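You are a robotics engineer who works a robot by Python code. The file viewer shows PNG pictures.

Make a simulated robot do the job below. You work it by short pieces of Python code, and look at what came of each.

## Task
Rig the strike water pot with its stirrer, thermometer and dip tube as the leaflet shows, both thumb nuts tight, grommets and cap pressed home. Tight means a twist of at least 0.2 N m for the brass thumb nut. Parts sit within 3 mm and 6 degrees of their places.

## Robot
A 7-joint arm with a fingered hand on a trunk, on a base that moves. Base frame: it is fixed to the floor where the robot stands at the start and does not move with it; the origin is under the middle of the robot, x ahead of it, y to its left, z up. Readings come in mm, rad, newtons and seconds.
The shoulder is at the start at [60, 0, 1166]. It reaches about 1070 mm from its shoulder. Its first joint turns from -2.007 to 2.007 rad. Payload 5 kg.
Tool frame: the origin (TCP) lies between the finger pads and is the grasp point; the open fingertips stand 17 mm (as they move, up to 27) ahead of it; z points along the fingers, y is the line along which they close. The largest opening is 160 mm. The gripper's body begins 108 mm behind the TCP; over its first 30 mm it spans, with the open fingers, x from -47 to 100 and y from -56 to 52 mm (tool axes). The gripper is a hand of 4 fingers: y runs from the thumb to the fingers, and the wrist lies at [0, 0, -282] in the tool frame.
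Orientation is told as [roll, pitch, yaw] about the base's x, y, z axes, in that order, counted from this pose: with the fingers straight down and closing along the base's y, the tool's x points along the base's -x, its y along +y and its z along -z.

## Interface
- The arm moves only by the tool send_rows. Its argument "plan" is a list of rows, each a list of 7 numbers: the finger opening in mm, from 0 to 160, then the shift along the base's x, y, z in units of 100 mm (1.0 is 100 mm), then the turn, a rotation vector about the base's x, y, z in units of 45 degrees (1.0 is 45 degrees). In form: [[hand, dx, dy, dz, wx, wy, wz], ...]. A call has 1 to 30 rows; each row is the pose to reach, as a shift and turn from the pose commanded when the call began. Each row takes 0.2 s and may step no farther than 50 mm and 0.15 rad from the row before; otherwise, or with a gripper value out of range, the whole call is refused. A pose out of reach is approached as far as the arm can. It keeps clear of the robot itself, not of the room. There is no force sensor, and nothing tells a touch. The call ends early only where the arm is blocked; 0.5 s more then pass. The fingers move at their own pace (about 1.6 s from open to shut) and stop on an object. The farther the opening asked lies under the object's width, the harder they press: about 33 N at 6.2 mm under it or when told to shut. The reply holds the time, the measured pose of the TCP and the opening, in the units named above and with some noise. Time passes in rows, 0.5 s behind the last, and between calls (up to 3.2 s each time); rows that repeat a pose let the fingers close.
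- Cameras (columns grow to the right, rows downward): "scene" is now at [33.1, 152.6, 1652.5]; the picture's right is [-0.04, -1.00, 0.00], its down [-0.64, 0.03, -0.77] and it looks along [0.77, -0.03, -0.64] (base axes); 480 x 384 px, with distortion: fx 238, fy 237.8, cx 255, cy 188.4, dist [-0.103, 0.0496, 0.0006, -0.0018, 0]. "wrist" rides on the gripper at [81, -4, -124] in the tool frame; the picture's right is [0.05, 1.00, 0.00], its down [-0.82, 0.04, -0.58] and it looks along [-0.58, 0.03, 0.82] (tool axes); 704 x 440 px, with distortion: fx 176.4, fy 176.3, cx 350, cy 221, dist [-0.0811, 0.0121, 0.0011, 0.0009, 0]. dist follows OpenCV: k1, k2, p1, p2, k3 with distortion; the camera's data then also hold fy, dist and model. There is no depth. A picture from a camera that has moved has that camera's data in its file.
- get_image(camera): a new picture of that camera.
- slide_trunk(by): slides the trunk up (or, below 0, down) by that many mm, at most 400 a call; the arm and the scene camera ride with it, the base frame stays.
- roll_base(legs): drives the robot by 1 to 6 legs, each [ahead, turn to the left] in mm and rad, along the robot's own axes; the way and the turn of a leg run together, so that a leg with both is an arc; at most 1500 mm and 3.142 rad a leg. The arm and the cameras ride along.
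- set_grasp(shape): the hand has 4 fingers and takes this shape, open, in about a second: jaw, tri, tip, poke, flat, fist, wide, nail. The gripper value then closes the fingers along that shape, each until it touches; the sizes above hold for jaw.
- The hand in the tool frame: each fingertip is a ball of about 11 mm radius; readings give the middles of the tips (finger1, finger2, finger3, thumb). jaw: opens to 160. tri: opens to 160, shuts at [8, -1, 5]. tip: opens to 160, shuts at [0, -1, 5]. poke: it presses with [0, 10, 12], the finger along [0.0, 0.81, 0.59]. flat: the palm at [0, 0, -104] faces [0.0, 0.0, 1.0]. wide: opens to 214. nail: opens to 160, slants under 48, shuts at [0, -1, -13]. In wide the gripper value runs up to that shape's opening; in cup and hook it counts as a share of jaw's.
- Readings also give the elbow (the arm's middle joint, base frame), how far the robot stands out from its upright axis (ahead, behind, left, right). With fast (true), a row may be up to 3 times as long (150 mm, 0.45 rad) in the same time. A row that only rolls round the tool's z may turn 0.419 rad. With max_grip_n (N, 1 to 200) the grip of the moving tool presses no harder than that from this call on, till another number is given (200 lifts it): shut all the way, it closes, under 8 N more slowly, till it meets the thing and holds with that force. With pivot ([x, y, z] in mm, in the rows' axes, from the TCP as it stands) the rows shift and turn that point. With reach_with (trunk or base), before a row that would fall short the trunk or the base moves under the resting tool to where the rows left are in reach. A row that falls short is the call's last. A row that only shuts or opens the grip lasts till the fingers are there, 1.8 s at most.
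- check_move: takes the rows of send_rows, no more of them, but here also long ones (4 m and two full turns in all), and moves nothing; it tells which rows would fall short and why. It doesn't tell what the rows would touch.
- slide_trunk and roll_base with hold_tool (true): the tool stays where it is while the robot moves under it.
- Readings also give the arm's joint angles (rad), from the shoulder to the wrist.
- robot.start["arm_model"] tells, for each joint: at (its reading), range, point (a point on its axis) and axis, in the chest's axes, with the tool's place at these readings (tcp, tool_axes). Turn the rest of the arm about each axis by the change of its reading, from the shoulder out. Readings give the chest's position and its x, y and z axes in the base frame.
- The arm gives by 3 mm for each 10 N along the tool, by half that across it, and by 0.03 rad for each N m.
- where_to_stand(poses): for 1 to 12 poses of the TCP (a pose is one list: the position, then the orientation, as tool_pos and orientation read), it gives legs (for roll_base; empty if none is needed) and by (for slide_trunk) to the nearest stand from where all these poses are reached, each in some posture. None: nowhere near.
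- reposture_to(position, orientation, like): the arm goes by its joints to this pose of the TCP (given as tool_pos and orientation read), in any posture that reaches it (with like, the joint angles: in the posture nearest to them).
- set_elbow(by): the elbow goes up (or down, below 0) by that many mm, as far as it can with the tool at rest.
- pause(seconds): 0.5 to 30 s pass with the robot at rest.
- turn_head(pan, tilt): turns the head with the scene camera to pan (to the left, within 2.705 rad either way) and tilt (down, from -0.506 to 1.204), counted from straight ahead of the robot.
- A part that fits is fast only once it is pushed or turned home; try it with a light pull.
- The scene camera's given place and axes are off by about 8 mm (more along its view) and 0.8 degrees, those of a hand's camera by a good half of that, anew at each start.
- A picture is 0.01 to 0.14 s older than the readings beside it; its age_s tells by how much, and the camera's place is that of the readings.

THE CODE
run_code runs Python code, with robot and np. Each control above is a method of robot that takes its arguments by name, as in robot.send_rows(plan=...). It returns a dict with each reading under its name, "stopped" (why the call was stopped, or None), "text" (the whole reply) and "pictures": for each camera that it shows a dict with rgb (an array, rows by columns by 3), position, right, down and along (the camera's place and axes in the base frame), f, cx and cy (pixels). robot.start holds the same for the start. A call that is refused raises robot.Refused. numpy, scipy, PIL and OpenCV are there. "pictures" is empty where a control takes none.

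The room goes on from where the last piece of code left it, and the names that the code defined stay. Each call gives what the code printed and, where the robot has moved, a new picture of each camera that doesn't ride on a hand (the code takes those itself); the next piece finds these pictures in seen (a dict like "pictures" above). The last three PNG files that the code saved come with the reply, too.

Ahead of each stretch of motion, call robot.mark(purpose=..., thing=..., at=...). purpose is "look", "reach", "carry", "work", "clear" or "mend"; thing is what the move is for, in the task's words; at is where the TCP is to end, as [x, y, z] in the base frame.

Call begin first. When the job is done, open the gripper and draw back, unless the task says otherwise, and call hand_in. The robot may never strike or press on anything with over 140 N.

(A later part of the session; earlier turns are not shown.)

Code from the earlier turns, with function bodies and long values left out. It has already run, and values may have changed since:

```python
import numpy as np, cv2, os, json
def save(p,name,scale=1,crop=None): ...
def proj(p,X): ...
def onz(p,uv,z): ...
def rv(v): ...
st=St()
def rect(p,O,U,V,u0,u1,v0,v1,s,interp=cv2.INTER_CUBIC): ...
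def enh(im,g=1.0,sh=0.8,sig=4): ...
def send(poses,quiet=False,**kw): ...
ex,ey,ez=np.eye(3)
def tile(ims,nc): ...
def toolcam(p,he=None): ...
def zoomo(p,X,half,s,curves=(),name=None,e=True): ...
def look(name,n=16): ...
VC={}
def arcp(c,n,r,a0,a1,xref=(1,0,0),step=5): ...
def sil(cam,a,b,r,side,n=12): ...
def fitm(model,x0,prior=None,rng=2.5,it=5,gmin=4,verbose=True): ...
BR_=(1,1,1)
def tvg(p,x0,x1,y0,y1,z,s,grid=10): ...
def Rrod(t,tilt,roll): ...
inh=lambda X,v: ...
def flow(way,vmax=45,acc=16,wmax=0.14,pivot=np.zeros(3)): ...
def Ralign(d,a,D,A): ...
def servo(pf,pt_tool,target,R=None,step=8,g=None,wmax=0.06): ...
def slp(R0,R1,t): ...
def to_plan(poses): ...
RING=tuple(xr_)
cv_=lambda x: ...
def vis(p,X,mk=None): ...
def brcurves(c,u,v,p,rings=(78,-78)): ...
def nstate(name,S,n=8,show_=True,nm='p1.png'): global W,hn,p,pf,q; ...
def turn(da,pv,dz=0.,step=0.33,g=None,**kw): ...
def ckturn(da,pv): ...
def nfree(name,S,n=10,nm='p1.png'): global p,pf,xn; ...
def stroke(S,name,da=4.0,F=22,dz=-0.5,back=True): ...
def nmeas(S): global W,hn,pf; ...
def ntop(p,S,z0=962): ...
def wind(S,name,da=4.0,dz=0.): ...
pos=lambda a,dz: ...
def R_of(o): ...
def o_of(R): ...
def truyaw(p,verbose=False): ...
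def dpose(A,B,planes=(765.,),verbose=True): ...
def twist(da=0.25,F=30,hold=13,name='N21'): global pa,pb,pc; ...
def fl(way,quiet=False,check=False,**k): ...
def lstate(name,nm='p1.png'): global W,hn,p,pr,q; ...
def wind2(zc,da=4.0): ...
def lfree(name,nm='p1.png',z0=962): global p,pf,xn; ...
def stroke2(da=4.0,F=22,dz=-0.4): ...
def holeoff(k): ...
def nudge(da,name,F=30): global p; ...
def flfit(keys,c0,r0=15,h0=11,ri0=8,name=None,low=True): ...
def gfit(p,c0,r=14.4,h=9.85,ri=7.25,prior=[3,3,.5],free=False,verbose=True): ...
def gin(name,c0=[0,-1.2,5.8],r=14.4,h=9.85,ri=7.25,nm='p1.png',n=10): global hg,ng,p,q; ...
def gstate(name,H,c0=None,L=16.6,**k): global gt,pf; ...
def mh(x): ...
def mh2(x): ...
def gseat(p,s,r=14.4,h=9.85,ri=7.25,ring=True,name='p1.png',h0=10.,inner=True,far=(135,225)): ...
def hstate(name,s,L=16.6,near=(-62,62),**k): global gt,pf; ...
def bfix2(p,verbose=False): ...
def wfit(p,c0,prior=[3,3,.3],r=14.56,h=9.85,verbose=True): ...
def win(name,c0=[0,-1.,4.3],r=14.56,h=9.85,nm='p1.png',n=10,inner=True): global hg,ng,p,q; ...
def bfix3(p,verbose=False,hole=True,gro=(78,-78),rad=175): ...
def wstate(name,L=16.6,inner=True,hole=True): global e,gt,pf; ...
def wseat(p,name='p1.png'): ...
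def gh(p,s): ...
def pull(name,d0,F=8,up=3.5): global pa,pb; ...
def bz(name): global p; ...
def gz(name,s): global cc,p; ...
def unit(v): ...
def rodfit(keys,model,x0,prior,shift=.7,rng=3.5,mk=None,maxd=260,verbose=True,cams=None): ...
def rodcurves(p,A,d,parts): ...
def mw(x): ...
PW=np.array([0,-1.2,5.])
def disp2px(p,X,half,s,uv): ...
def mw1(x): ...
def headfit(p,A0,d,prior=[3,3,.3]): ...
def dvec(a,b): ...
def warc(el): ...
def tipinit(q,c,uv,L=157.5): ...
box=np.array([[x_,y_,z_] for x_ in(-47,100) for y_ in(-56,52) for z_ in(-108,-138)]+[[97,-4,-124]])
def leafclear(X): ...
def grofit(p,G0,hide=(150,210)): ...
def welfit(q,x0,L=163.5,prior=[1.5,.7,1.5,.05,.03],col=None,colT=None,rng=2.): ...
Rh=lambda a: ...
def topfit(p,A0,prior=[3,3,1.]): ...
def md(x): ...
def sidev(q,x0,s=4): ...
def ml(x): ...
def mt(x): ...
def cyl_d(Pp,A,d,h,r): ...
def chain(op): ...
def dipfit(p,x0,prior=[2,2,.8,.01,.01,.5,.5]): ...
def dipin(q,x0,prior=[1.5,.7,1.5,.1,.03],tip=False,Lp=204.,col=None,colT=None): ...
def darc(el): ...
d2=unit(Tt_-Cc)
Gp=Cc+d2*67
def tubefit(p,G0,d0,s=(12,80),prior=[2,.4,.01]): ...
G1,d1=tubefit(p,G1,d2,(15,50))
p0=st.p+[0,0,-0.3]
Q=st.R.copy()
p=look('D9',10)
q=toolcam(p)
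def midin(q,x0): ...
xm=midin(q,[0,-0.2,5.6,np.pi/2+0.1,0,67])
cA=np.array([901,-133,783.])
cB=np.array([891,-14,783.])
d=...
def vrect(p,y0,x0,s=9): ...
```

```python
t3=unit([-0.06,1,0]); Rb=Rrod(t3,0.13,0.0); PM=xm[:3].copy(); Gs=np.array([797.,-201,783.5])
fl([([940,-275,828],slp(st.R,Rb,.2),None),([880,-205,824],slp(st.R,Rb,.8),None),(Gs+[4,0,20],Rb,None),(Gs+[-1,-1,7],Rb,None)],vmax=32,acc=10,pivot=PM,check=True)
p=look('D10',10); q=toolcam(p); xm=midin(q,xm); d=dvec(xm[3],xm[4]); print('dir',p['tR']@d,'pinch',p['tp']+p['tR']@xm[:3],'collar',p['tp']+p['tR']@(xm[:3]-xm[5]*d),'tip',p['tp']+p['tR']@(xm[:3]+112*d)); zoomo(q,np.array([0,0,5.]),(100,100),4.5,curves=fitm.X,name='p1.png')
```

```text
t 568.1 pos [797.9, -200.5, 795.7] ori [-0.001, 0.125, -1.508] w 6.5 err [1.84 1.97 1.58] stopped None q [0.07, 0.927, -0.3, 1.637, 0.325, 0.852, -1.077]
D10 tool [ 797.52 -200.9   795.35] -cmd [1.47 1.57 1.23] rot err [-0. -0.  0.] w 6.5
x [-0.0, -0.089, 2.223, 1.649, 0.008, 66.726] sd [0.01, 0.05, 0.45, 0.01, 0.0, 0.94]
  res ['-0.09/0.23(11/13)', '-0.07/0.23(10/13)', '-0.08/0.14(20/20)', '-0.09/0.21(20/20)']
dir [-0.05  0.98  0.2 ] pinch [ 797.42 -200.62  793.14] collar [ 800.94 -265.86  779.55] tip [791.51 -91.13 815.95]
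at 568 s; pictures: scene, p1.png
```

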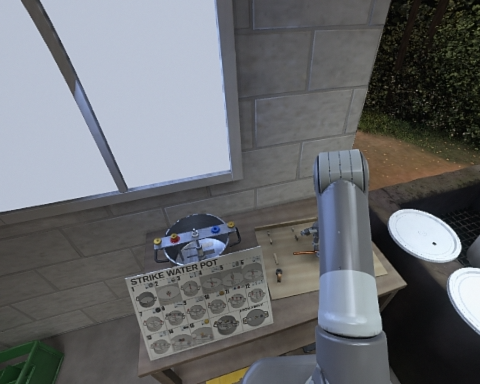

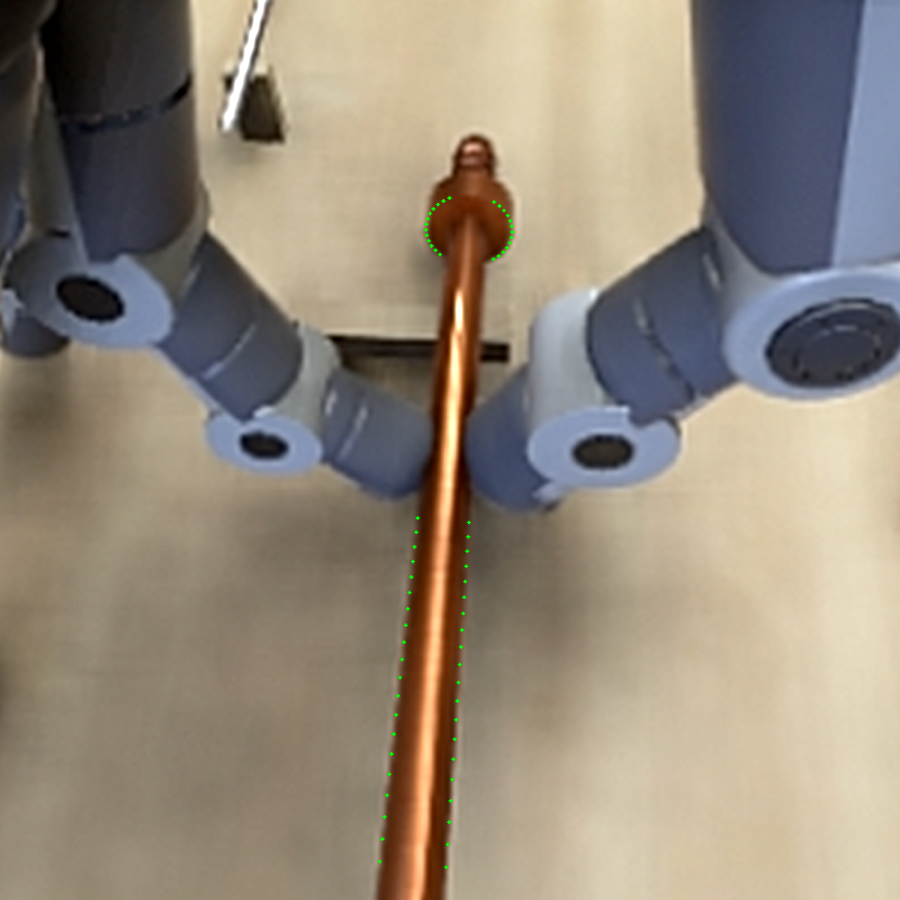

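```python
Rb=Rrod(t3,-0.10,0.0); PM=np.array([0,-0.1,3.2]); c=st.p+st.R@PM; Q0=st.R.copy()
rows=[(c+np.array([3*min(1,t*1.5),0,dz])-slp(Q0,Rb,t)@PM,slp(Q0,Rb,t),0) for t,dz in((.2,0),(.55,-1),(.88,-3),(1,-5.5),(1,-7.5))]
send(rows); p=look('D11',6); q=toolcam(p); xm=midin(q,xm); d=dvec(xm[3],xm[4]); print('dir',p['tR']@d,'pinch',p['tp']+p['tR']@xm[:3],'collar',p['tp']+p['tR']@(xm[:3]-xm[5]*d),'tip',p['tp']+p['tR']@(xm[:3]+112*d)); zoomo(q,np.array([0,0,5.]),(100,100),4.5,curves=fitm.X,name='p1.png')
```

```text
t 569.3 pos [799.7, -199.6, 789.4] ori [0.002, -0.1, -1.514] w 6.5 err [0.69 2.14 2.77] stopped None q [-0.157, 0.941, -0.45, 1.714, 0.337, 0.658, -0.873]
D11 tool [ 800.7  -200.82  788.44] -cmd [1.68 0.92 1.81] rot err [-0. -0. -0.] w 6.5
x [-0.0, -0.197, 1.492, 1.705, 0.013, 66.213] sd [0.01, 0.05, 0.43, 0.01, 0.0, 0.94]
  res ['-0.03/0.30(12/13)', '-0.09/0.20(10/13)', '-0.03/0.16(20/20)', '0.01/0.18(20/20)']
dir [-0.05  1.    0.03] pinch [ 800.51 -200.98  786.96] collar [ 803.5  -267.09  784.76] tip [795.46 -89.16 790.67]
at 569 s; pictures: scene, p1.png
```

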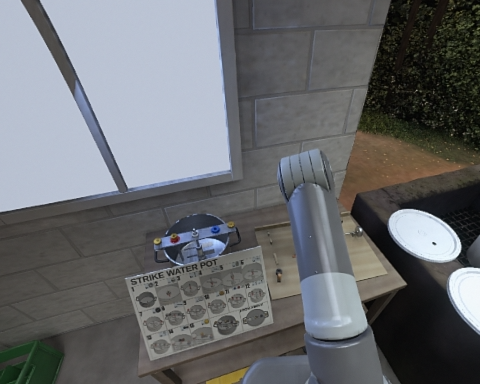

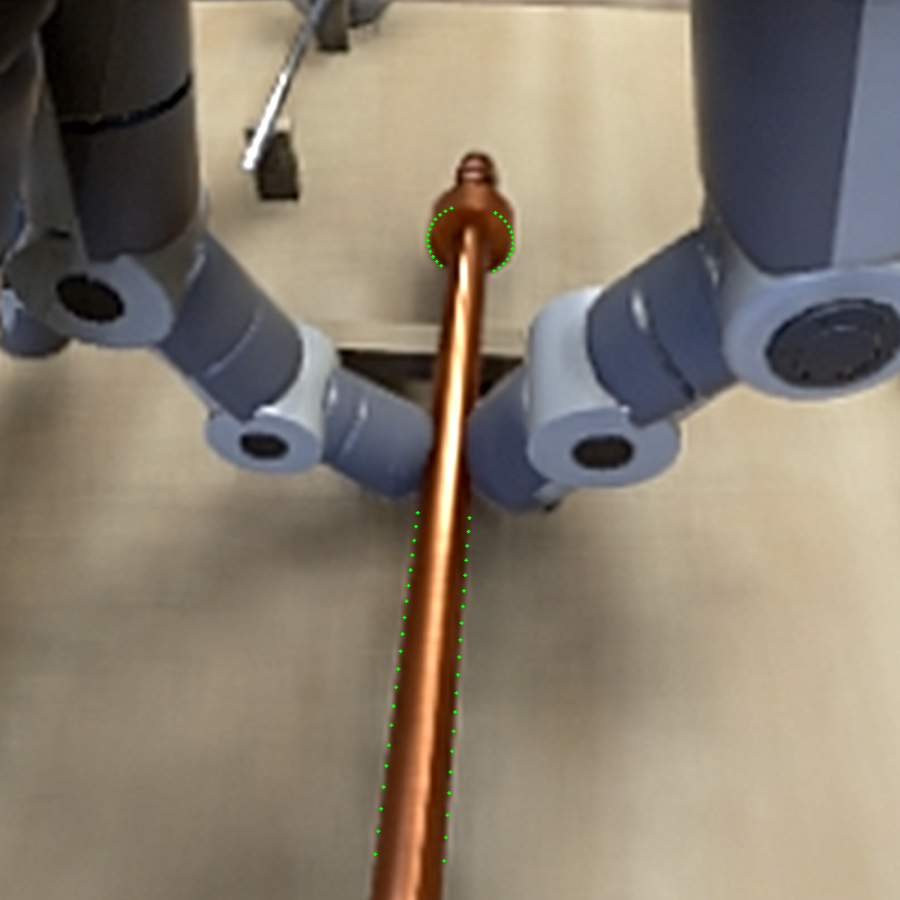

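```python
p0=st.p+[0,0,-1.6]; Q=st.R.copy()
send([(p0,Q,0),(p0,Q,14),(p0,Q,14),(p0,Q,14),(p0+[0,0,2],Q,34)],quiet=True)
robot.mark(purpose='reach',thing='dip tube, by its collar',at=[804,-274,789])
Rc=Rrod(t3,0.5,0.02); Cm=np.array([803.7,-272,784.5]); hov=Cm+[-1.3,-1,20]-Rc@PW
fl([(p0+[0,-6,22],slp(Q,Rc,.1),34),(hov+[0,14,12],slp(Q,Rc,.8),34),(hov,Rc,34)],vmax=30,check=True)
p=look('D12',12); zoomo(p,np.array([800,-215,780.]),(100,125),3.5,name='p1.png')
```

```text
t 573.1 pos [804.7, -274.6, 812.3] ori [0.023, 0.501, -1.498] w 33.0 err [1.05 0.73 3.39] stopped None q [0.421, 1.124, -0.18, 1.218, 0.187, 1.435, -1.431]
Traceback (most recent call last):
  File "code23", line 13, in look
    RAW.pop(name,None); snap(name,n); pt,Rt=toolpose(name); coef(V[name]); p=camat(V[name],pt,Rt); p['tp'],p['tR']=pt,Rt; p['name']=name
                                            ~~~~~~~~^^^^^^
  File "code23", line 4, in toolpose
    rd=V[k]['rd']; t,R=raw(k)
                       ~~~^^^
  File "code20", line 26, in raw
    if k not in RAW: RAW[k]=(V[k]['position'].copy(),Rcn(V[k]))
                                                     ~~~^^^^^^
  File "code15", line 6, in Rcn
    U,_,Vt=np.linalg.svd(Rc(p)); return U@Vt
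                         ~~^^^
TypeError: 'numpy.ndarray' object is not callable
at 573 s; pictures: scene
```

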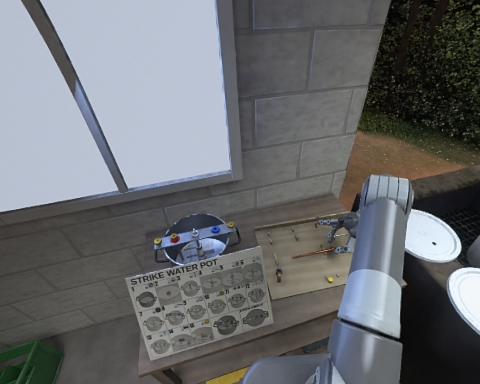

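```python
import linecache,re
Rcol=Rc.copy()
src=[(k,l) for k,v in linecache.cache.items() if k.startswith('code') and len(v)>2 for l in v[2] if re.match(r'\s*(def Rc\(|Rc\s*=\s*lambda)',l)]
print(src)
exec(src[-1][1].strip(),globals()) if src and src[-1][1].strip()[-1]!=':' else None
p=look('D12',12); zoomo(p,np.array([800,-215,780.]),(100,125),3.5,name='p1.png')
```

```text
[('code2', "def Rc(p): return np.array([p['right'],p['down'],p['along']])\n")]
D12 tool [ 804.71 -274.79  811.85] -cmd [1.06 0.54 2.94] rot err [0. 0. 0.] w 33.0
at 573 s; pictures: p1.png
```

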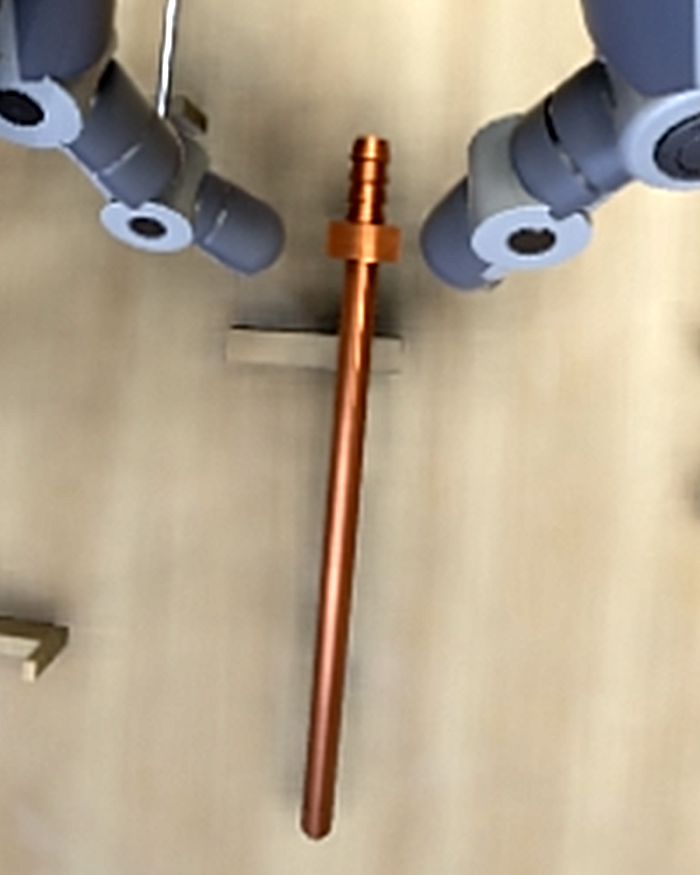

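```python
c_=np.array([800,-215,780.]); C0_=onz(p,disp2px(p,c_,(100,125),3.5,(364,243)),784.5); T0=onz(p,disp2px(p,c_,(100,125),3.5,(316,832)),771.5); print(C0_,T0,np.linalg.norm(C0_-T0))
def mc(x):
    M=x[:3]; T=x[3:6]; d=unit(T-M); L=np.linalg.norm(T-M); xr=p['position']-M
    return [(p,X,None,c) for X,c in rodcurves(p,M-4.8*d,d,[(0,9.6,10.82,'ab',6)])]+[(p,sil(p,M+d*55,M+d*(L-4),4.7,sg,30),None,M+d*90) for sg in(1,-1)]+[(p,arcp(T,d,4.3,-60,60,xr,20),None,M)]
x=fitm(mc,list(C0_)+list(T0),[3,3,2,3,3,.4],rng=3,it=7); Cm,Ct=x[:3],x[3:6]; dc=unit(Ct-Cm); print('L',np.linalg.norm(Ct-Cm),dc,inh(Cm,p),dc@p['tR'])
save(tile([zoomo(p,Cm,(30,26),10,curves=fitm.X),zoomo(p,Ct,(30,26),10,curves=fitm.X)],2),'p1.png')
```

```text
[ 801.91 -272.13  784.5 ] [796.68 -89.24 771.5 ] 183.42627117905218
x [802.204, -272.675, 785.561, 796.911, -91.202, 771.637] sd [0.1, 0.06, 1.07, 0.06, 0.37, 0.39]
  res ['0.51/0.10(6/6)', '0.53/0.20(6/6)', '-0.30/0.21(14/15)', '-0.25/0.23(15/15)', '-0.14/0.10(30/30)', '-0.13/0.12(30/30)', '0.01/0.09(7/7)']
L 182.0823800896716 [-0.03  1.   -0.08] [-10.61  -2.88  24.1 ] [0.84 0.03 0.55]
at 573 s; pictures: p1.png
```

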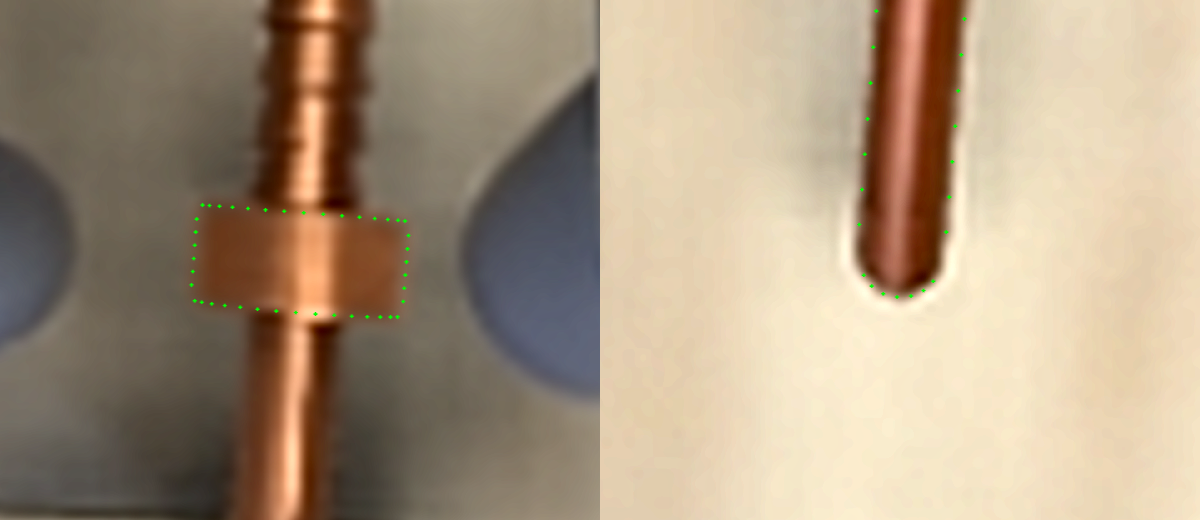

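```python
t3=unit([dc[0],dc[1],0]); Rcol=Rrod(t3,0.5,0.01); PW=np.array([0,-0.7,5.])
servo(p,PW,[Cm[0],Cm[1],785.0],R=Rcol,step=8)
p=look('D13',10)
x=fitm(lambda x:[(p,X,None,c) for X,c in rodcurves(p,x[:3]-4.8*dc,dc,[(0,9.6,10.82,'ab',6)])],Cm,[2,2,.3],rng=3,it=7); print('collar - pinch',x-(p['tp']+p['tR']@PW),inh(x,p),st.last['fingertips']); zoomo(p,x,(45,35),10,curves=fitm.X,name='p1.png')
```

```text
t 574.1 pos [801.7, -274.5, 788.4] ori [0.009, 0.496, -1.537] w 33.0 err [-0.17  1.09  1.94] stopped None q [0.422, 1.159, -0.18, 1.213, 0.216, 1.393, -1.403]
D13 tool [ 803.22 -274.77  788.35] -cmd [1.35 0.82 1.89] rot err [-0.  0.  0.] w 33.0
x [802.34, -272.122, 785.789] sd [0.07, 0.05, 0.28]
  res ['-0.07/0.06(6/6)', '-0.06/0.05(6/6)', '-0.14/0.21(14/15)', '-0.05/0.17(15/15)']
collar - pinch [-0.15  0.29  1.84] [ 1.14 -0.82  3.52] [[29.8, 123.9, -15.4], [-0.4, 28.0, 6.8], [-29.1, 122.6, -13.1], [0.2, -30.2, 3.6]]
at 574 s; pictures: scene, p1.png
```

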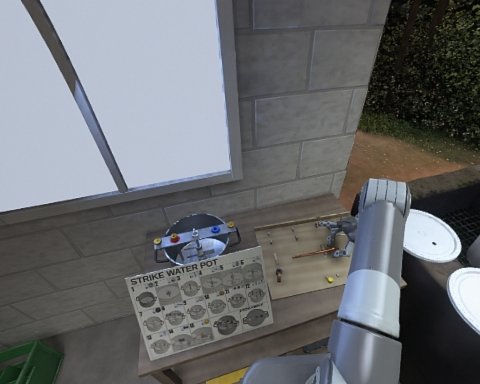

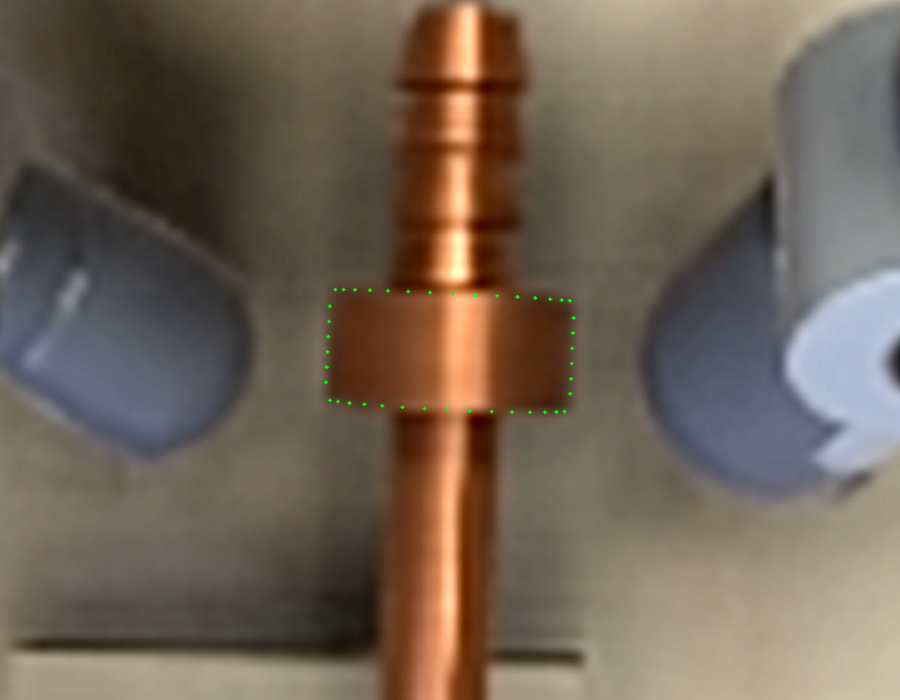

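```python
robot.mark(purpose='carry',thing='dip tube, raise it by its collar',at=[801,-258,855])
p0=st.p+[0,0,0.8]; Q=st.R.copy(); send([(p0,Q,0)]*5,max_grip_n=18,quiet=True); print(st.last['fingertips'])
H0=st.p+st.R@PW; el0=0.076; O2=H0+182.5*(t3*np.cos(el0)-ez*np.sin(el0))
def carc(el): return O2-182.5*(t3*np.cos(el)-ez*np.sin(el)),Rrod(t3,0.5-0.95*(el-el0),0.01)
fl([(*carc(e),None) for e in(0.25,0.45)],vmax=20,acc=8,wmax=0.11,pivot=PW)
p=look('D14',10); q=toolcam(p); print(st.last['fingertips'])
def colin(q,x0,prior=[1.5,.7,1.5,.1,.03],L=182.5,col=None,colT=None,rng=2.5):
    def m(x):
        d=dvec(x[3],x[4]); M=x[:3]; xr=q['position']-M
        o=[(q,arcp(M+s_*d,d,10.82,-55,55,xr,9),None,M) for s_ in(-4.8,4.8)]
        o+=[(q,sil(q,M+d*(L-60),M+d*(L-4),4.7,sg,14),col,M+d*(L-20)) for sg in(1,-1)]+[(q,arcp(M+d*L,d,4.3,-55,55,xr,18),colT,M)]
        return o
    return fitm(m,x0,prior,rng=rng,it=7)
xq=colin(q,[0.6,-0.5,4.2,0.97,0.0],rng=5); xq=colin(q,xq); d=dvec(*xq[3:]); Tq=xq[:3]+182.5*d; print('tip',p['tp']+p['tR']@Tq,'dir',p['tR']@d)
save(tile([zoomo(q,xq[:3],(30,30),10,curves=fitm.X),zoomo(q,Tq,(30,30),10,curves=fitm.X)],2),'p1.png')
```

```text
[[30.2, 96.2, 3.7], [1.0, 17.7, 6.3], [-30.0, 101.9, 0.7], [-0.3, -20.0, 4.9]]
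t 577.9 pos [802.7, -254.2, 854.4] ori [0.012, 0.147, -1.54] w 17.8 err [1.39 2.08 1.06] stopped None q [0.138, 0.871, -0.346, 1.553, 0.248, 1.031, -1.141]
D14 tool [ 804.16 -255.52  854.43] -cmd [2.85 0.77 1.09] rot err [ 0. -0. -0.] w 17.8
[[29.7, 94.9, 3.7], [1.0, 17.7, 6.3], [-30.7, 94.6, 3.7], [-0.3, -20.0, 4.9]]
x [3.143, -0.339, -0.115, 0.946, -0.022] sd [0.52, 0.29, 0.91, 0.01, 0.0]
  res ['-0.19/0.19(13/13)', '-0.32/0.27(13/13)', '-0.05/0.19(14/14)', '-0.03/0.11(14/14)', '-0.01/0.11(7/7)']
x [4.508, -0.31, -2.49, 0.933, -0.022] sd [0.5, 0.27, 0.89, 0.01, 0.0]
  res ['-0.09/0.21(12/13)', '-0.14/0.27(13/13)', '0.00/0.21(14/14)', '-0.00/0.11(14/14)', '-0.00/0.12(7/7)']
tip [796.08 -90.78 771.29] dir [-0.04  0.88 -0.47]
at 578 s; pictures: scene, p1.png
```

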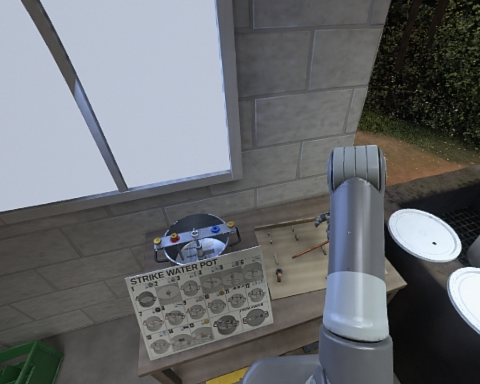

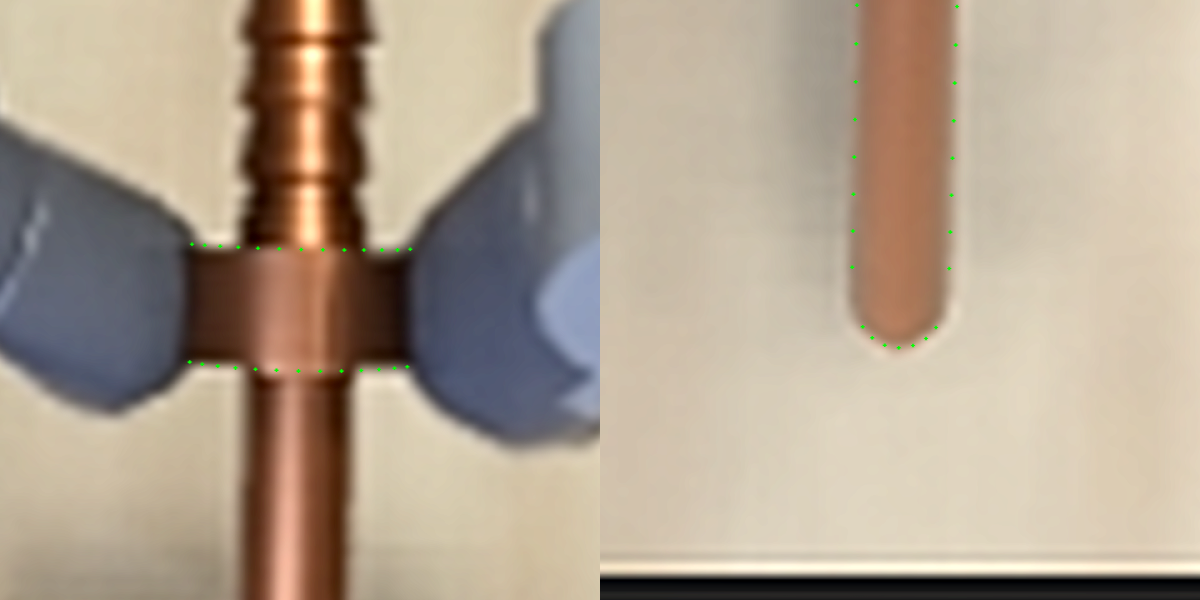

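```python
def carc(el): return O2-182.5*(t3*np.cos(el)-ez*np.sin(el)),Rrod(t3,0.145-0.8*(el-0.45),0.0)
H1,R1_=carc(1.3)
fl([(*carc(e),None) for e in(0.72,1.0,1.22)]+[(H1+[2,16,22],Rrod(t3,-0.66,0),None),(H1+[5,30,50],Rrod(t3,-0.75,0),None)],vmax=24,acc=8,wmax=0.11,pivot=PW,check=True)
p=look('D15',10); q=toolcam(p); print(st.last['fingertips']); zoomo(q,np.array([50,0,70.]),(80,105),4,name='p1.png')
```

```text
t 580.5 pos [804.2, -105.9, 1000.7] ori [0.001, -0.75, -1.541] w 17.8 err [1.33 0.79 2.19] stopped None q [-1.026, 0.897, -1.033, 1.789, -0.278, 0.984, -0.183]
D15 tool [ 804.21 -106.65 1000.23] -cmd [1.34 0.04 1.72] rot err [-0. -0.  0.] w 17.8
[[29.7, 94.9, 3.7], [1.0, 17.7, 6.3], [-30.7, 94.6, 3.7], [-0.3, -20.0, 4.9]]
at 580 s; pictures: scene, p1.png
```

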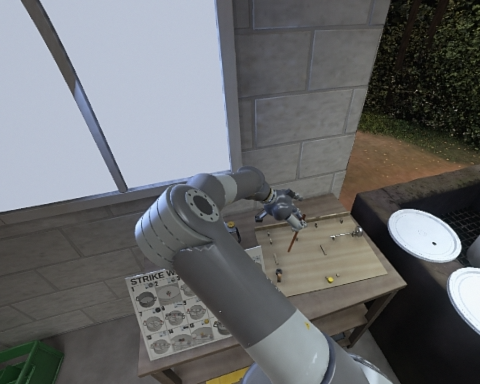

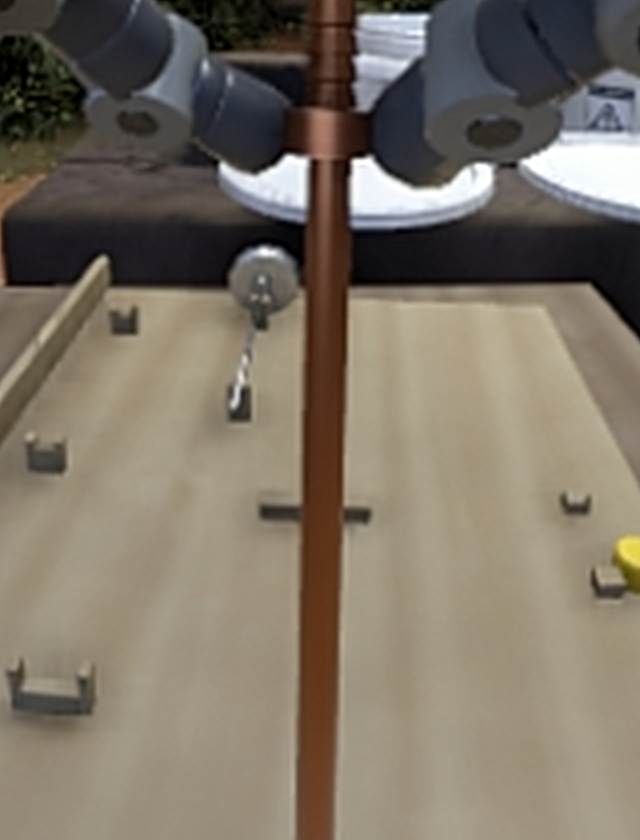

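```python
im=p['rgb'].astype(float); cop=(im[...,0]-im[...,2]>35)&(im[...,0]>1.45*im[...,1])
rowsel=np.where(cop[:120,340:375].sum(1)>=3)[0]; v0=rowsel.min(); u0=340+np.where(cop[v0+4,340:375])[0].mean(); print(u0,v0)
c=np.array([0.4,-0.4,4.4]); PRI=[.4,.5,.4,.1,.03]
xq=colin(q,np.r_[c,tipinit(q,c,(u0,v0+3.),182.5)],prior=PRI,rng=3); d=dvec(*xq[3:]); Tq=xq[:3]+182.5*d; print('tip',p['tp']+p['tR']@Tq,'dir',p['tR']@d)
save(tile([zoomo(q,xq[:3],(30,30),10,curves=fitm.X),zoomo(q,Tq,(30,30),10,curves=fitm.X)],2),'p1.png')
GBt=np.array([852.9,217.2,953.5]); az=2.05; th=np.array([np.cos(az),np.sin(az),0]); d2=dvec(xq[3]+0.04,xq[4]); Q=Ralign(d2,ex,-ez,th); Q0=st.R.copy(); PH=xq[:3].copy()
way=[([818,-70,1090],slp(Q0,Q,.4),None),([845,40,1170],slp(Q0,Q,.85),None),([852,150,1176],Q,None),(GBt+[-1,-1,182.5+14],Q,None)]
for P_,R_,_ in flow(way,vmax=40,acc=11,pivot=PH): print(np.round(P_+R_@Tq),round(leafclear(P_+box@R_.T)),round((P_+box@R_.T)[:,2].min()),round(np.linalg.norm(P_-282*R_[:,2]-[259,-15,1166])))
```

```text
355.5 26
x [0.903, -0.5, 4.344, 0.96, -0.023] sd [0.2, 0.28, 0.34, 0.0, 0.0]
  res ['-0.21/0.42(12/13)', '-0.34/0.34(13/13)', '-0.04/0.13(14/14)', '-0.11/0.12(14/14)', '0.02/0.09(7/7)']
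tip [798.75 -71.22 817.95] dir [-0.03  0.21 -0.98]
[799. -71. 829.] 50 1021 547
[802. -67. 854.] 51 1042 544
[808. -59. 887.] 62 1071 543
[816. -45. 918.] 81 1097 544
[826. -24. 946.] 104 1120 552
[835.   0. 969.] 123 1139 563
[844.  30. 985.] 136 1151 573
[849.  65. 990.] 139 1153 587
[853. 101. 992.] 142 1153 604
[855. 138. 994.] 143 1152 621
[856. 174. 987.] 139 1145 641
[856. 198. 975.] 131 1133 653
[855. 210. 968.] 126 1126 660
at 580 s; pictures: p1.png
```

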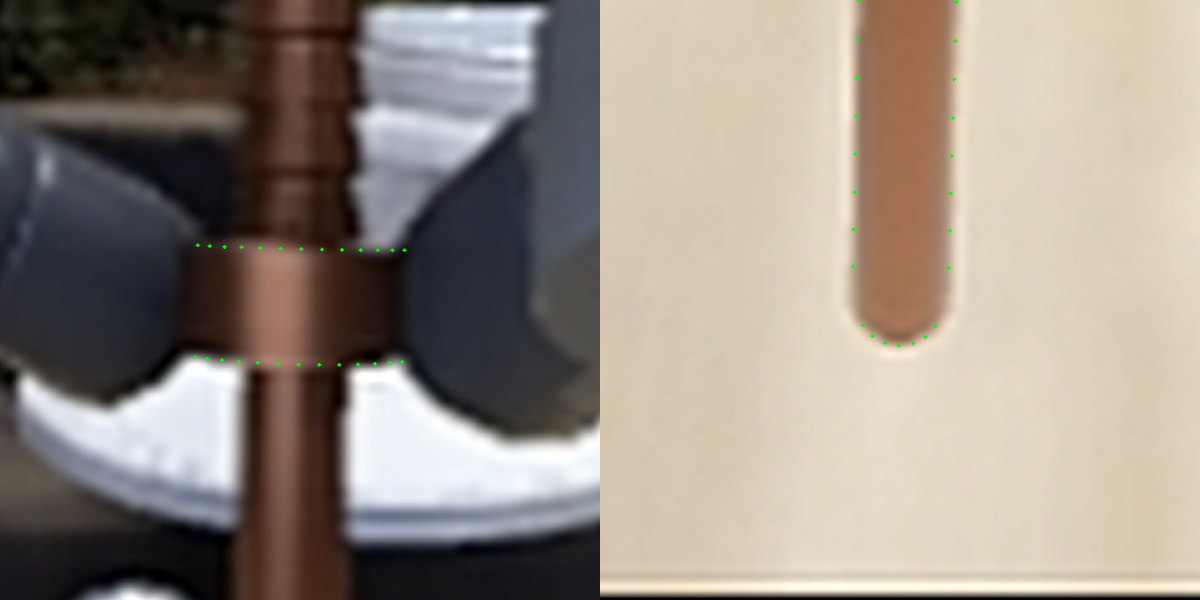

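```python
robot.mark(purpose='carry',thing='dip tube, into the blue grommet',at=[851,220,969])
d2=dvec(xq[3]+0.025,xq[4]); Q=Ralign(d2,ex,-ez,th)
way=[([818,-70,1090],slp(Q0,Q,.4),None),([845,40,1170],slp(Q0,Q,.85),None),([852,150,1176],Q,None),(GBt+[-1,-1,182.5+11],Q,None)]
fl(way,vmax=40,acc=11,pivot=PH,check=True)
p=look('D16',14); q=toolcam(p); print(proj(p,GBt),proj(q,xq[:3]+182.5*d2)); zoomo(p,np.array([352.,45]),(60,48),8,name='p1.png',curves=[p['tp']+p['tR']@(xq[:3]+182.5*d2),(arcp(GBt,ez,14.35,0,360,ex,15),(255,255,0))])
```

```text
t 583.5 pos [851.6, 221.0, 1150.6] ori [0.04, -0.985, -1.095] w 17.8 err [0.86 1.87 0.43] stopped None q [-1.454, 0.977, -1.121, 1.33, -0.567, 1.449, -0.354]
D16 tool [ 851.79  220.82 1151.1 ] -cmd [1.05 1.69 0.93] rot err [-0. -0. -0.] w 17.8
[355.98  14.11] [356.17  24.23]
at 583 s; pictures: scene, p1.png
```

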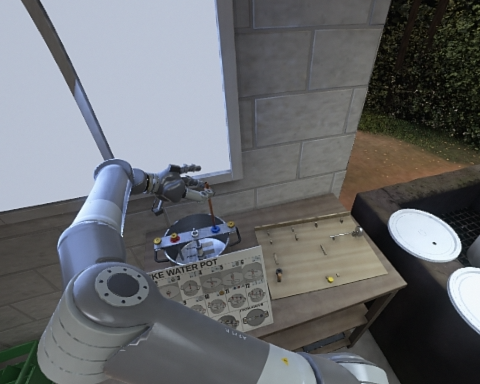

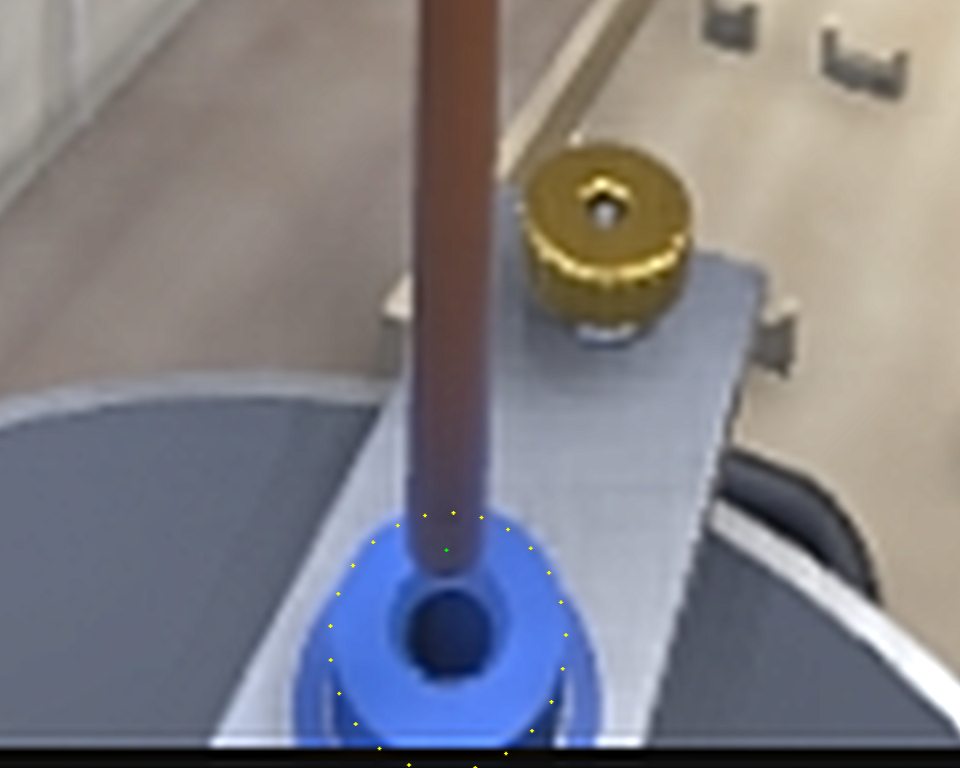

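```python
xq=colin(q,np.r_[xq[:3],xq[3]+0.025,xq[4]],prior=PRI,colT=(0,1,3),rng=2.5); d=dvec(*xq[3:]); Tq=xq[:3]+182.5*d; X1=fitm.X
def grofit2(p,G0):
    def m(x):
        g=x[:3]; xr=p['position']-g
        return [(p,arcp(g,ez,14.35,a0,a0+30,xr,6),None,g) for a0 in(120,210,45,-75)]+[(p,arcp(g-ez*2,ez,5.2,60,300,xr,15),BR_,g-ez*2),(p,arcp(g,ez,7.25,-45,45,xr,15),BR_,g)]+[(p,arcp(g-ez*9.8,ez,RING[1],a0,a0+25,xr,5),None,g-ez*9.8) for a0 in(88,247)]
    return fitm(m,G0,[3,3,.3],rng=2.5,it=7)
g=grofit2(p,GBt); print('tip-grommet',p['tp']+p['tR']@Tq-g,'dir',p['tR']@d)
zoomo(q,Tq,(35,26),14,curves=X1+[((X-p['tp'])@p['tR'],(255,255,0)) for X in fitm.X],name='p1.png')
```

```text
x [1.035, -0.399, 4.072, 0.978, -0.022] sd [0.19, 0.3, 0.34, 0.0, 0.0]
  res ['-0.42/0.24(9/13)', '-0.22/0.31(13/13)', '-0.10/0.18(14/14)', '-0.15/0.30(14/14)', '0.01/0.12(7/7)']
x [853.458, 215.986, 953.527] sd [0.12, 0.2, 0.27]
  res ['0.00/0.05(6/6)', '0.13/0.12(6/6)', '-0.04/0.31(6/6)', '-0.12/0.19(6/6)', '-0.07/0.17(17/17)', '0.64/0.25(7/7)', '-0.01/0.15(6/6)', '-0.07/0.11(6/6)']
tip-grommet [ 0.25  1.18 11.96] dir [ 0.   -0.01 -1.  ]
at 583 s; pictures: p1.png
```

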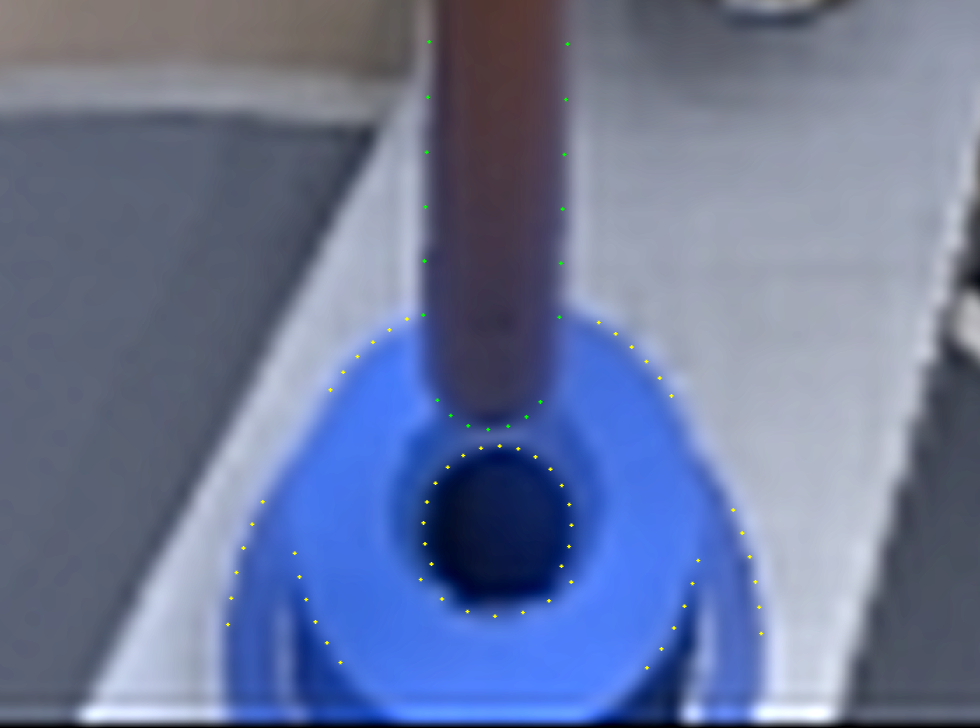

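```python
p0=st.p+[-0.2,-1.0,0]; Q=st.R.copy()
send([(p0+[0,0,-d_],Q,0) for d_ in(3,8,13,17)])
p=look('D17',10); q=toolcam(p); zoomo(p,g+[0,0,8],(45,36),10,name='p1.png',curves=[p['tp']+p['tR']@Tq]); print(p['tp']+p['tR']@Tq-g)
```

```text
t 584.7 pos [852.4, 219.7, 1135.1] ori [0.042, -0.983, -1.093] w 17.8 err [1.86 1.57 1.93] stopped None q [-1.452, 0.99, -1.107, 1.351, -0.553, 1.414, -0.323]
D17 tool [ 852.78  219.43 1134.33] -cmd [2.24 1.3  1.17] rot err [ 0.  0. -0.] w 17.8
[ 1.02  0.   -4.82]
at 585 s; pictures: scene, p1.png
```

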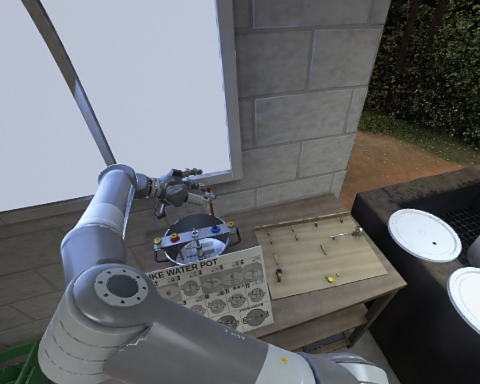

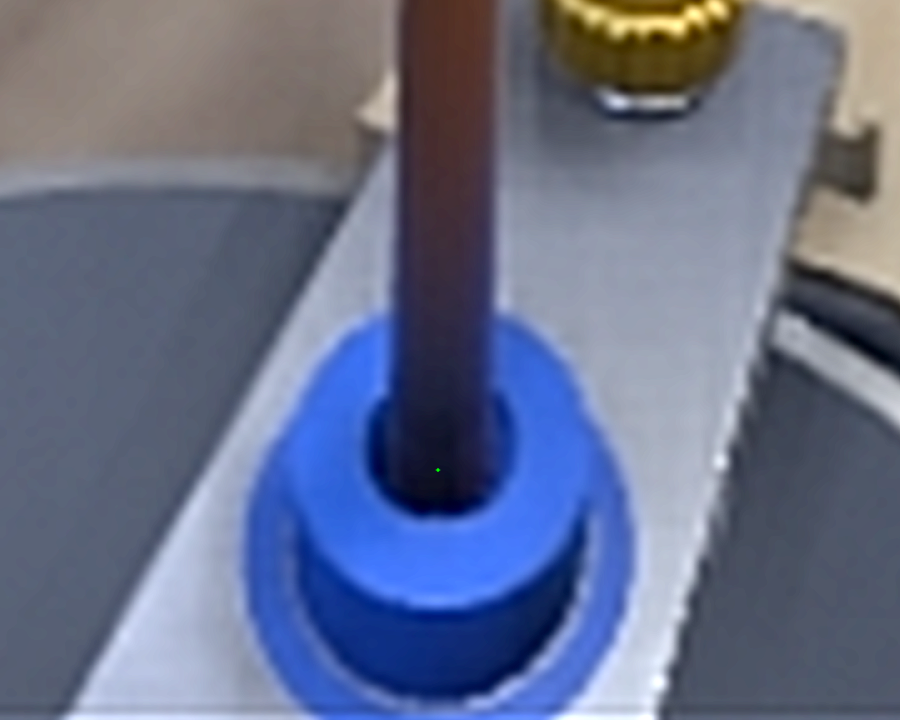

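```python
PP=np.array([0.5,-0.5,4.6]); c=st.p+st.R@PP+[-0.7,0,0]; Q0=st.R.copy(); yax=Q0[:,1]; Rh=lambda a:rv(yax*a)@Q0
assert -Rh(0.3)[2,2]>-Q0[2,2]
way=[(c+[0,0,-22],Rh(0.0),None),(c+[0,0,-50],Rh(0.25),None),(c+[0,0,-90],Rh(0.58),None),(c+[0,0,-125],Rh(0.76),None),(c+[0,0,-137],Rh(0.78),None)]
fl(way,vmax=24,acc=8,wmax=0.1,pivot=PP,check=True,max_grip_n=12)
p=look('D18',10); q=toolcam(p); g=grofit(p,g); X2=fitm.X
def colfit(p,M0,prior=[3,3,.7]):
    def m(x):
        M=x[:3]; xr=p['position']-M
        return [(p,arcp(M+4.8*ez,ez,10.82,-65,65,xr,8),None,M),(p,arcp(M-4.8*ez,ez,10.82,-55,55,xr,8),None,M),(p,arcp(M+29.8*ez,ez,4.3,110,250,xr,20),None,M+29.8*ez)]
    return fitm(m,M0,prior,rng=3,it=7)
M=colfit(p,p['tp']+p['tR']@PP); print('collar - grommet',M-g,'in hand',inh(M,p),st.last['fingertips']); zoomo(p,g+[0,0,30],(55,55),8,curves=fitm.X+X2,name='p1.png')
```

```text
t 587.1 pos [853.2, 216.9, 999.2] ori [0.021, -0.208, -1.06] w 17.0 err [1.86 1.5  1.39] stopped None q [-1.019, 0.78, -0.712, 1.45, -0.007, 1.201, -0.623]
D18 tool [853.7  216.42 999.6 ] -cmd [2.36 1.02 1.79] rot err [-0.  0. -0.] w 17.0
x [852.895, 217.208, 953.342] sd [0.12, 0.17, 0.32]
  res ['-0.06/0.34(18/23)', '0.03/0.16(23/23)', '0.15/0.07(4/4)', '0.06/0.02(4/4)']
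x [852.973, 217.793, 995.436] sd [0.16, 0.23, 0.27]
  res ['0.00/0.31(13/17)', '-0.02/0.29(13/14)', '-0.03/0.14(8/8)']
collar - grommet [ 0.08  0.59 42.09] in hand [ 2.37 -0.04  3.75] [[29.7, 94.9, 3.7], [1.0, 17.7, 6.3], [-30.5, 93.7, 5.4], [-0.3, -20.0, 4.9]]
at 587 s; pictures: scene, p1.png
```

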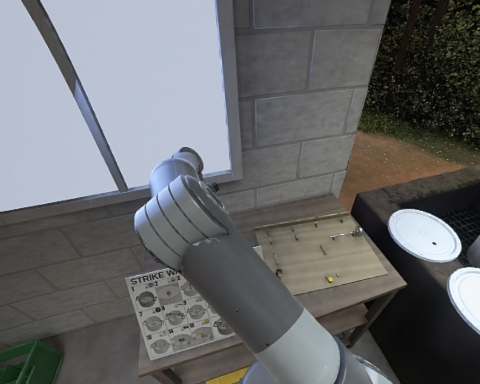

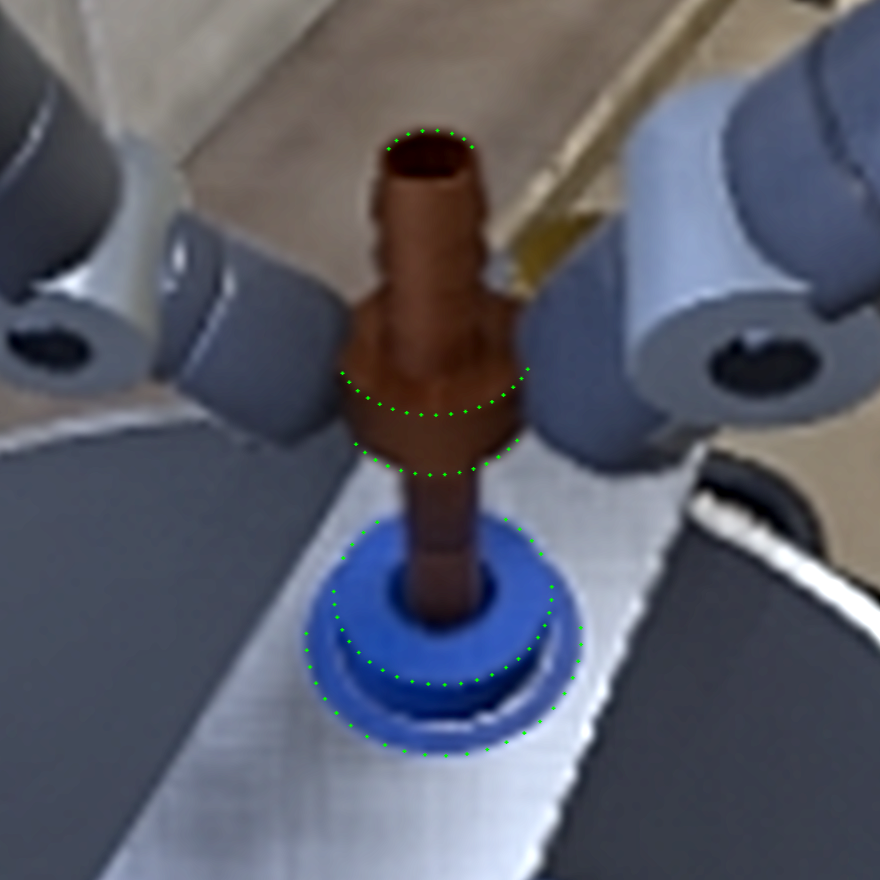

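```python
c=st.p+st.R@PP; Q0=st.R.copy(); yax=Q0[:,1]
fl([(c+[0,-0.3,-13],rv(yax*0.13)@Q0,None),(c+[0,-0.5,-30.8],rv(yax*0.18)@Q0,None)],vmax=10,acc=5,wmax=0.08,pivot=PP)
robot.mark(purpose='clear',thing='dip tube',at=[853,216,1015])
p0=st.p.copy(); Q=st.R.copy()
send([(p0,Q,38),(p0+[0,0,2],Q,38),(p0+[0,0,12],Q,38),(p0+[0,0,30],Q,38),(p0+[0,-2,45],Q,38)])
p=look('D19',12); g=grofit(p,g); X2=fitm.X; M=colfit(p,g+[0,0,4.8],[1,1,3]); print('collar - grommet',M-g); zoomo(p,g+[0,0,12],(40,40),10,curves=fitm.X,name='p1.png')
```

```text
t 588.4 pos [851.8, 215.2, 968.9] ori [0.025, -0.023, -1.06] w 17.0 err [0.06 1.03 1.88] stopped None q [-0.862, 0.785, -0.59, 1.452, 0.133, 1.194, -0.761]
t 590.7 pos [853.9, 213.4, 1012.0] ori [0.024, -0.021, -1.06] w 37.3 err [ 2.16  1.23 -0.02] stopped None q [-0.862, 0.73, -0.602, 1.422, 0.065, 1.286, -0.771]
D19 tool [ 854.49  212.61 1012.19] -cmd [2.74 0.44 0.17] rot err [ 0.  0. -0.] w 37.3
x [852.644, 217.774, 953.66] sd [0.1, 0.12, 0.36]
  res ['-0.21/0.25(17/23)', '0.05/0.13(23/23)', '-0.51/0.14(3/4)', '-0.34/0.31(4/4)']
x [852.267, 217.995, 959.706] sd [0.19, 0.26, 0.71]
  res ['-0.09/0.27(17/17)', '0.06/0.13(14/14)', '-0.03/0.18(8/8)']
collar - grommet [-0.38  0.22  6.05]
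at 591 s; pictures: scene, p1.png
```

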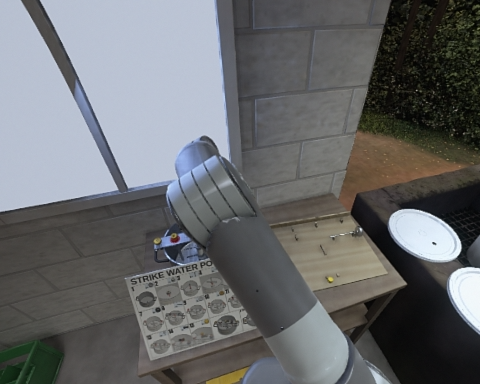

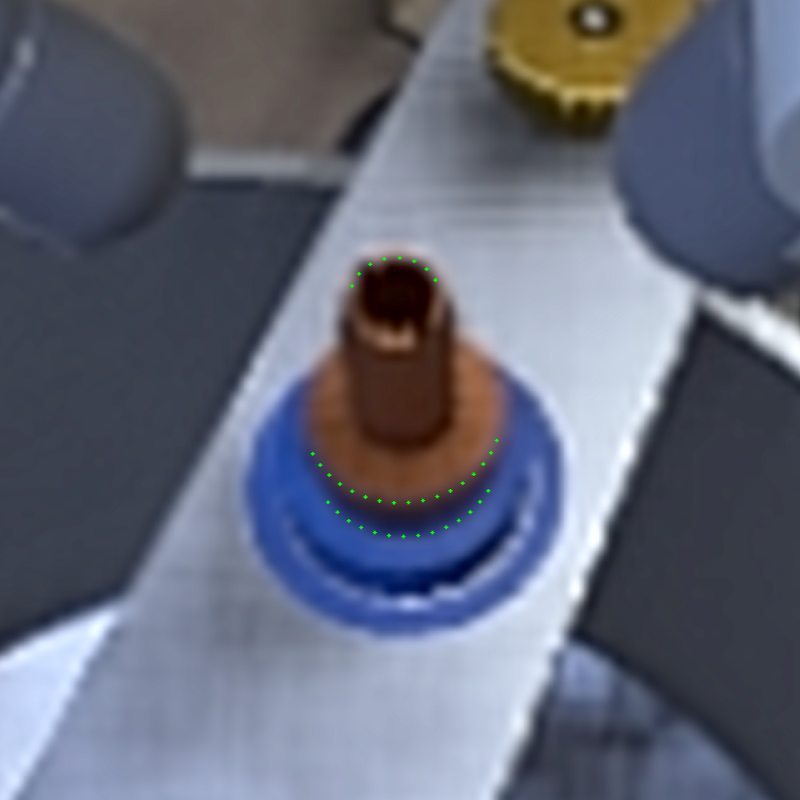

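```python
c=np.array([866,-304,780.])
save(tile([zoomo(VC[k],c,(26,26),7) for k in('D11','D6','D10','D7')]+[tvg(VC[k],845,885,-325,-275,z,7) for k,z in(('D6',792.),('D6',767.),('D11',792.),('D11',767.))],4),'p1.png')
tt=unit([-0.0554,1,0]); Dm=np.array([872.6,-430.9,792.])
for tau,rho in((0,0.05),(0.1,0.12),(0.2,0.18),(0.3,0.2)):
    Q=Rrod(tt,tau,rho); tp=Dm-Q@PW; print(tau,rho,round(np.linalg.norm(tp-282*Q[:,2]-[259,-15,1166])),robot.check_move(plan=to_plan([(tp+[0,0,30],Q,62),(tp,Q,62)]))['text'][:40])
```

```text
0 0.05 736 every row is in reach
fingertips at the 
0.1 0.12 739 every row is in reach
fingertips at the 
0.2 0.18 747 every row is in reach
fingertips at the 
0.3 0.2 764 every row is in reach
fingertips at the
at 591 s; pictures: scene, p1.png
```

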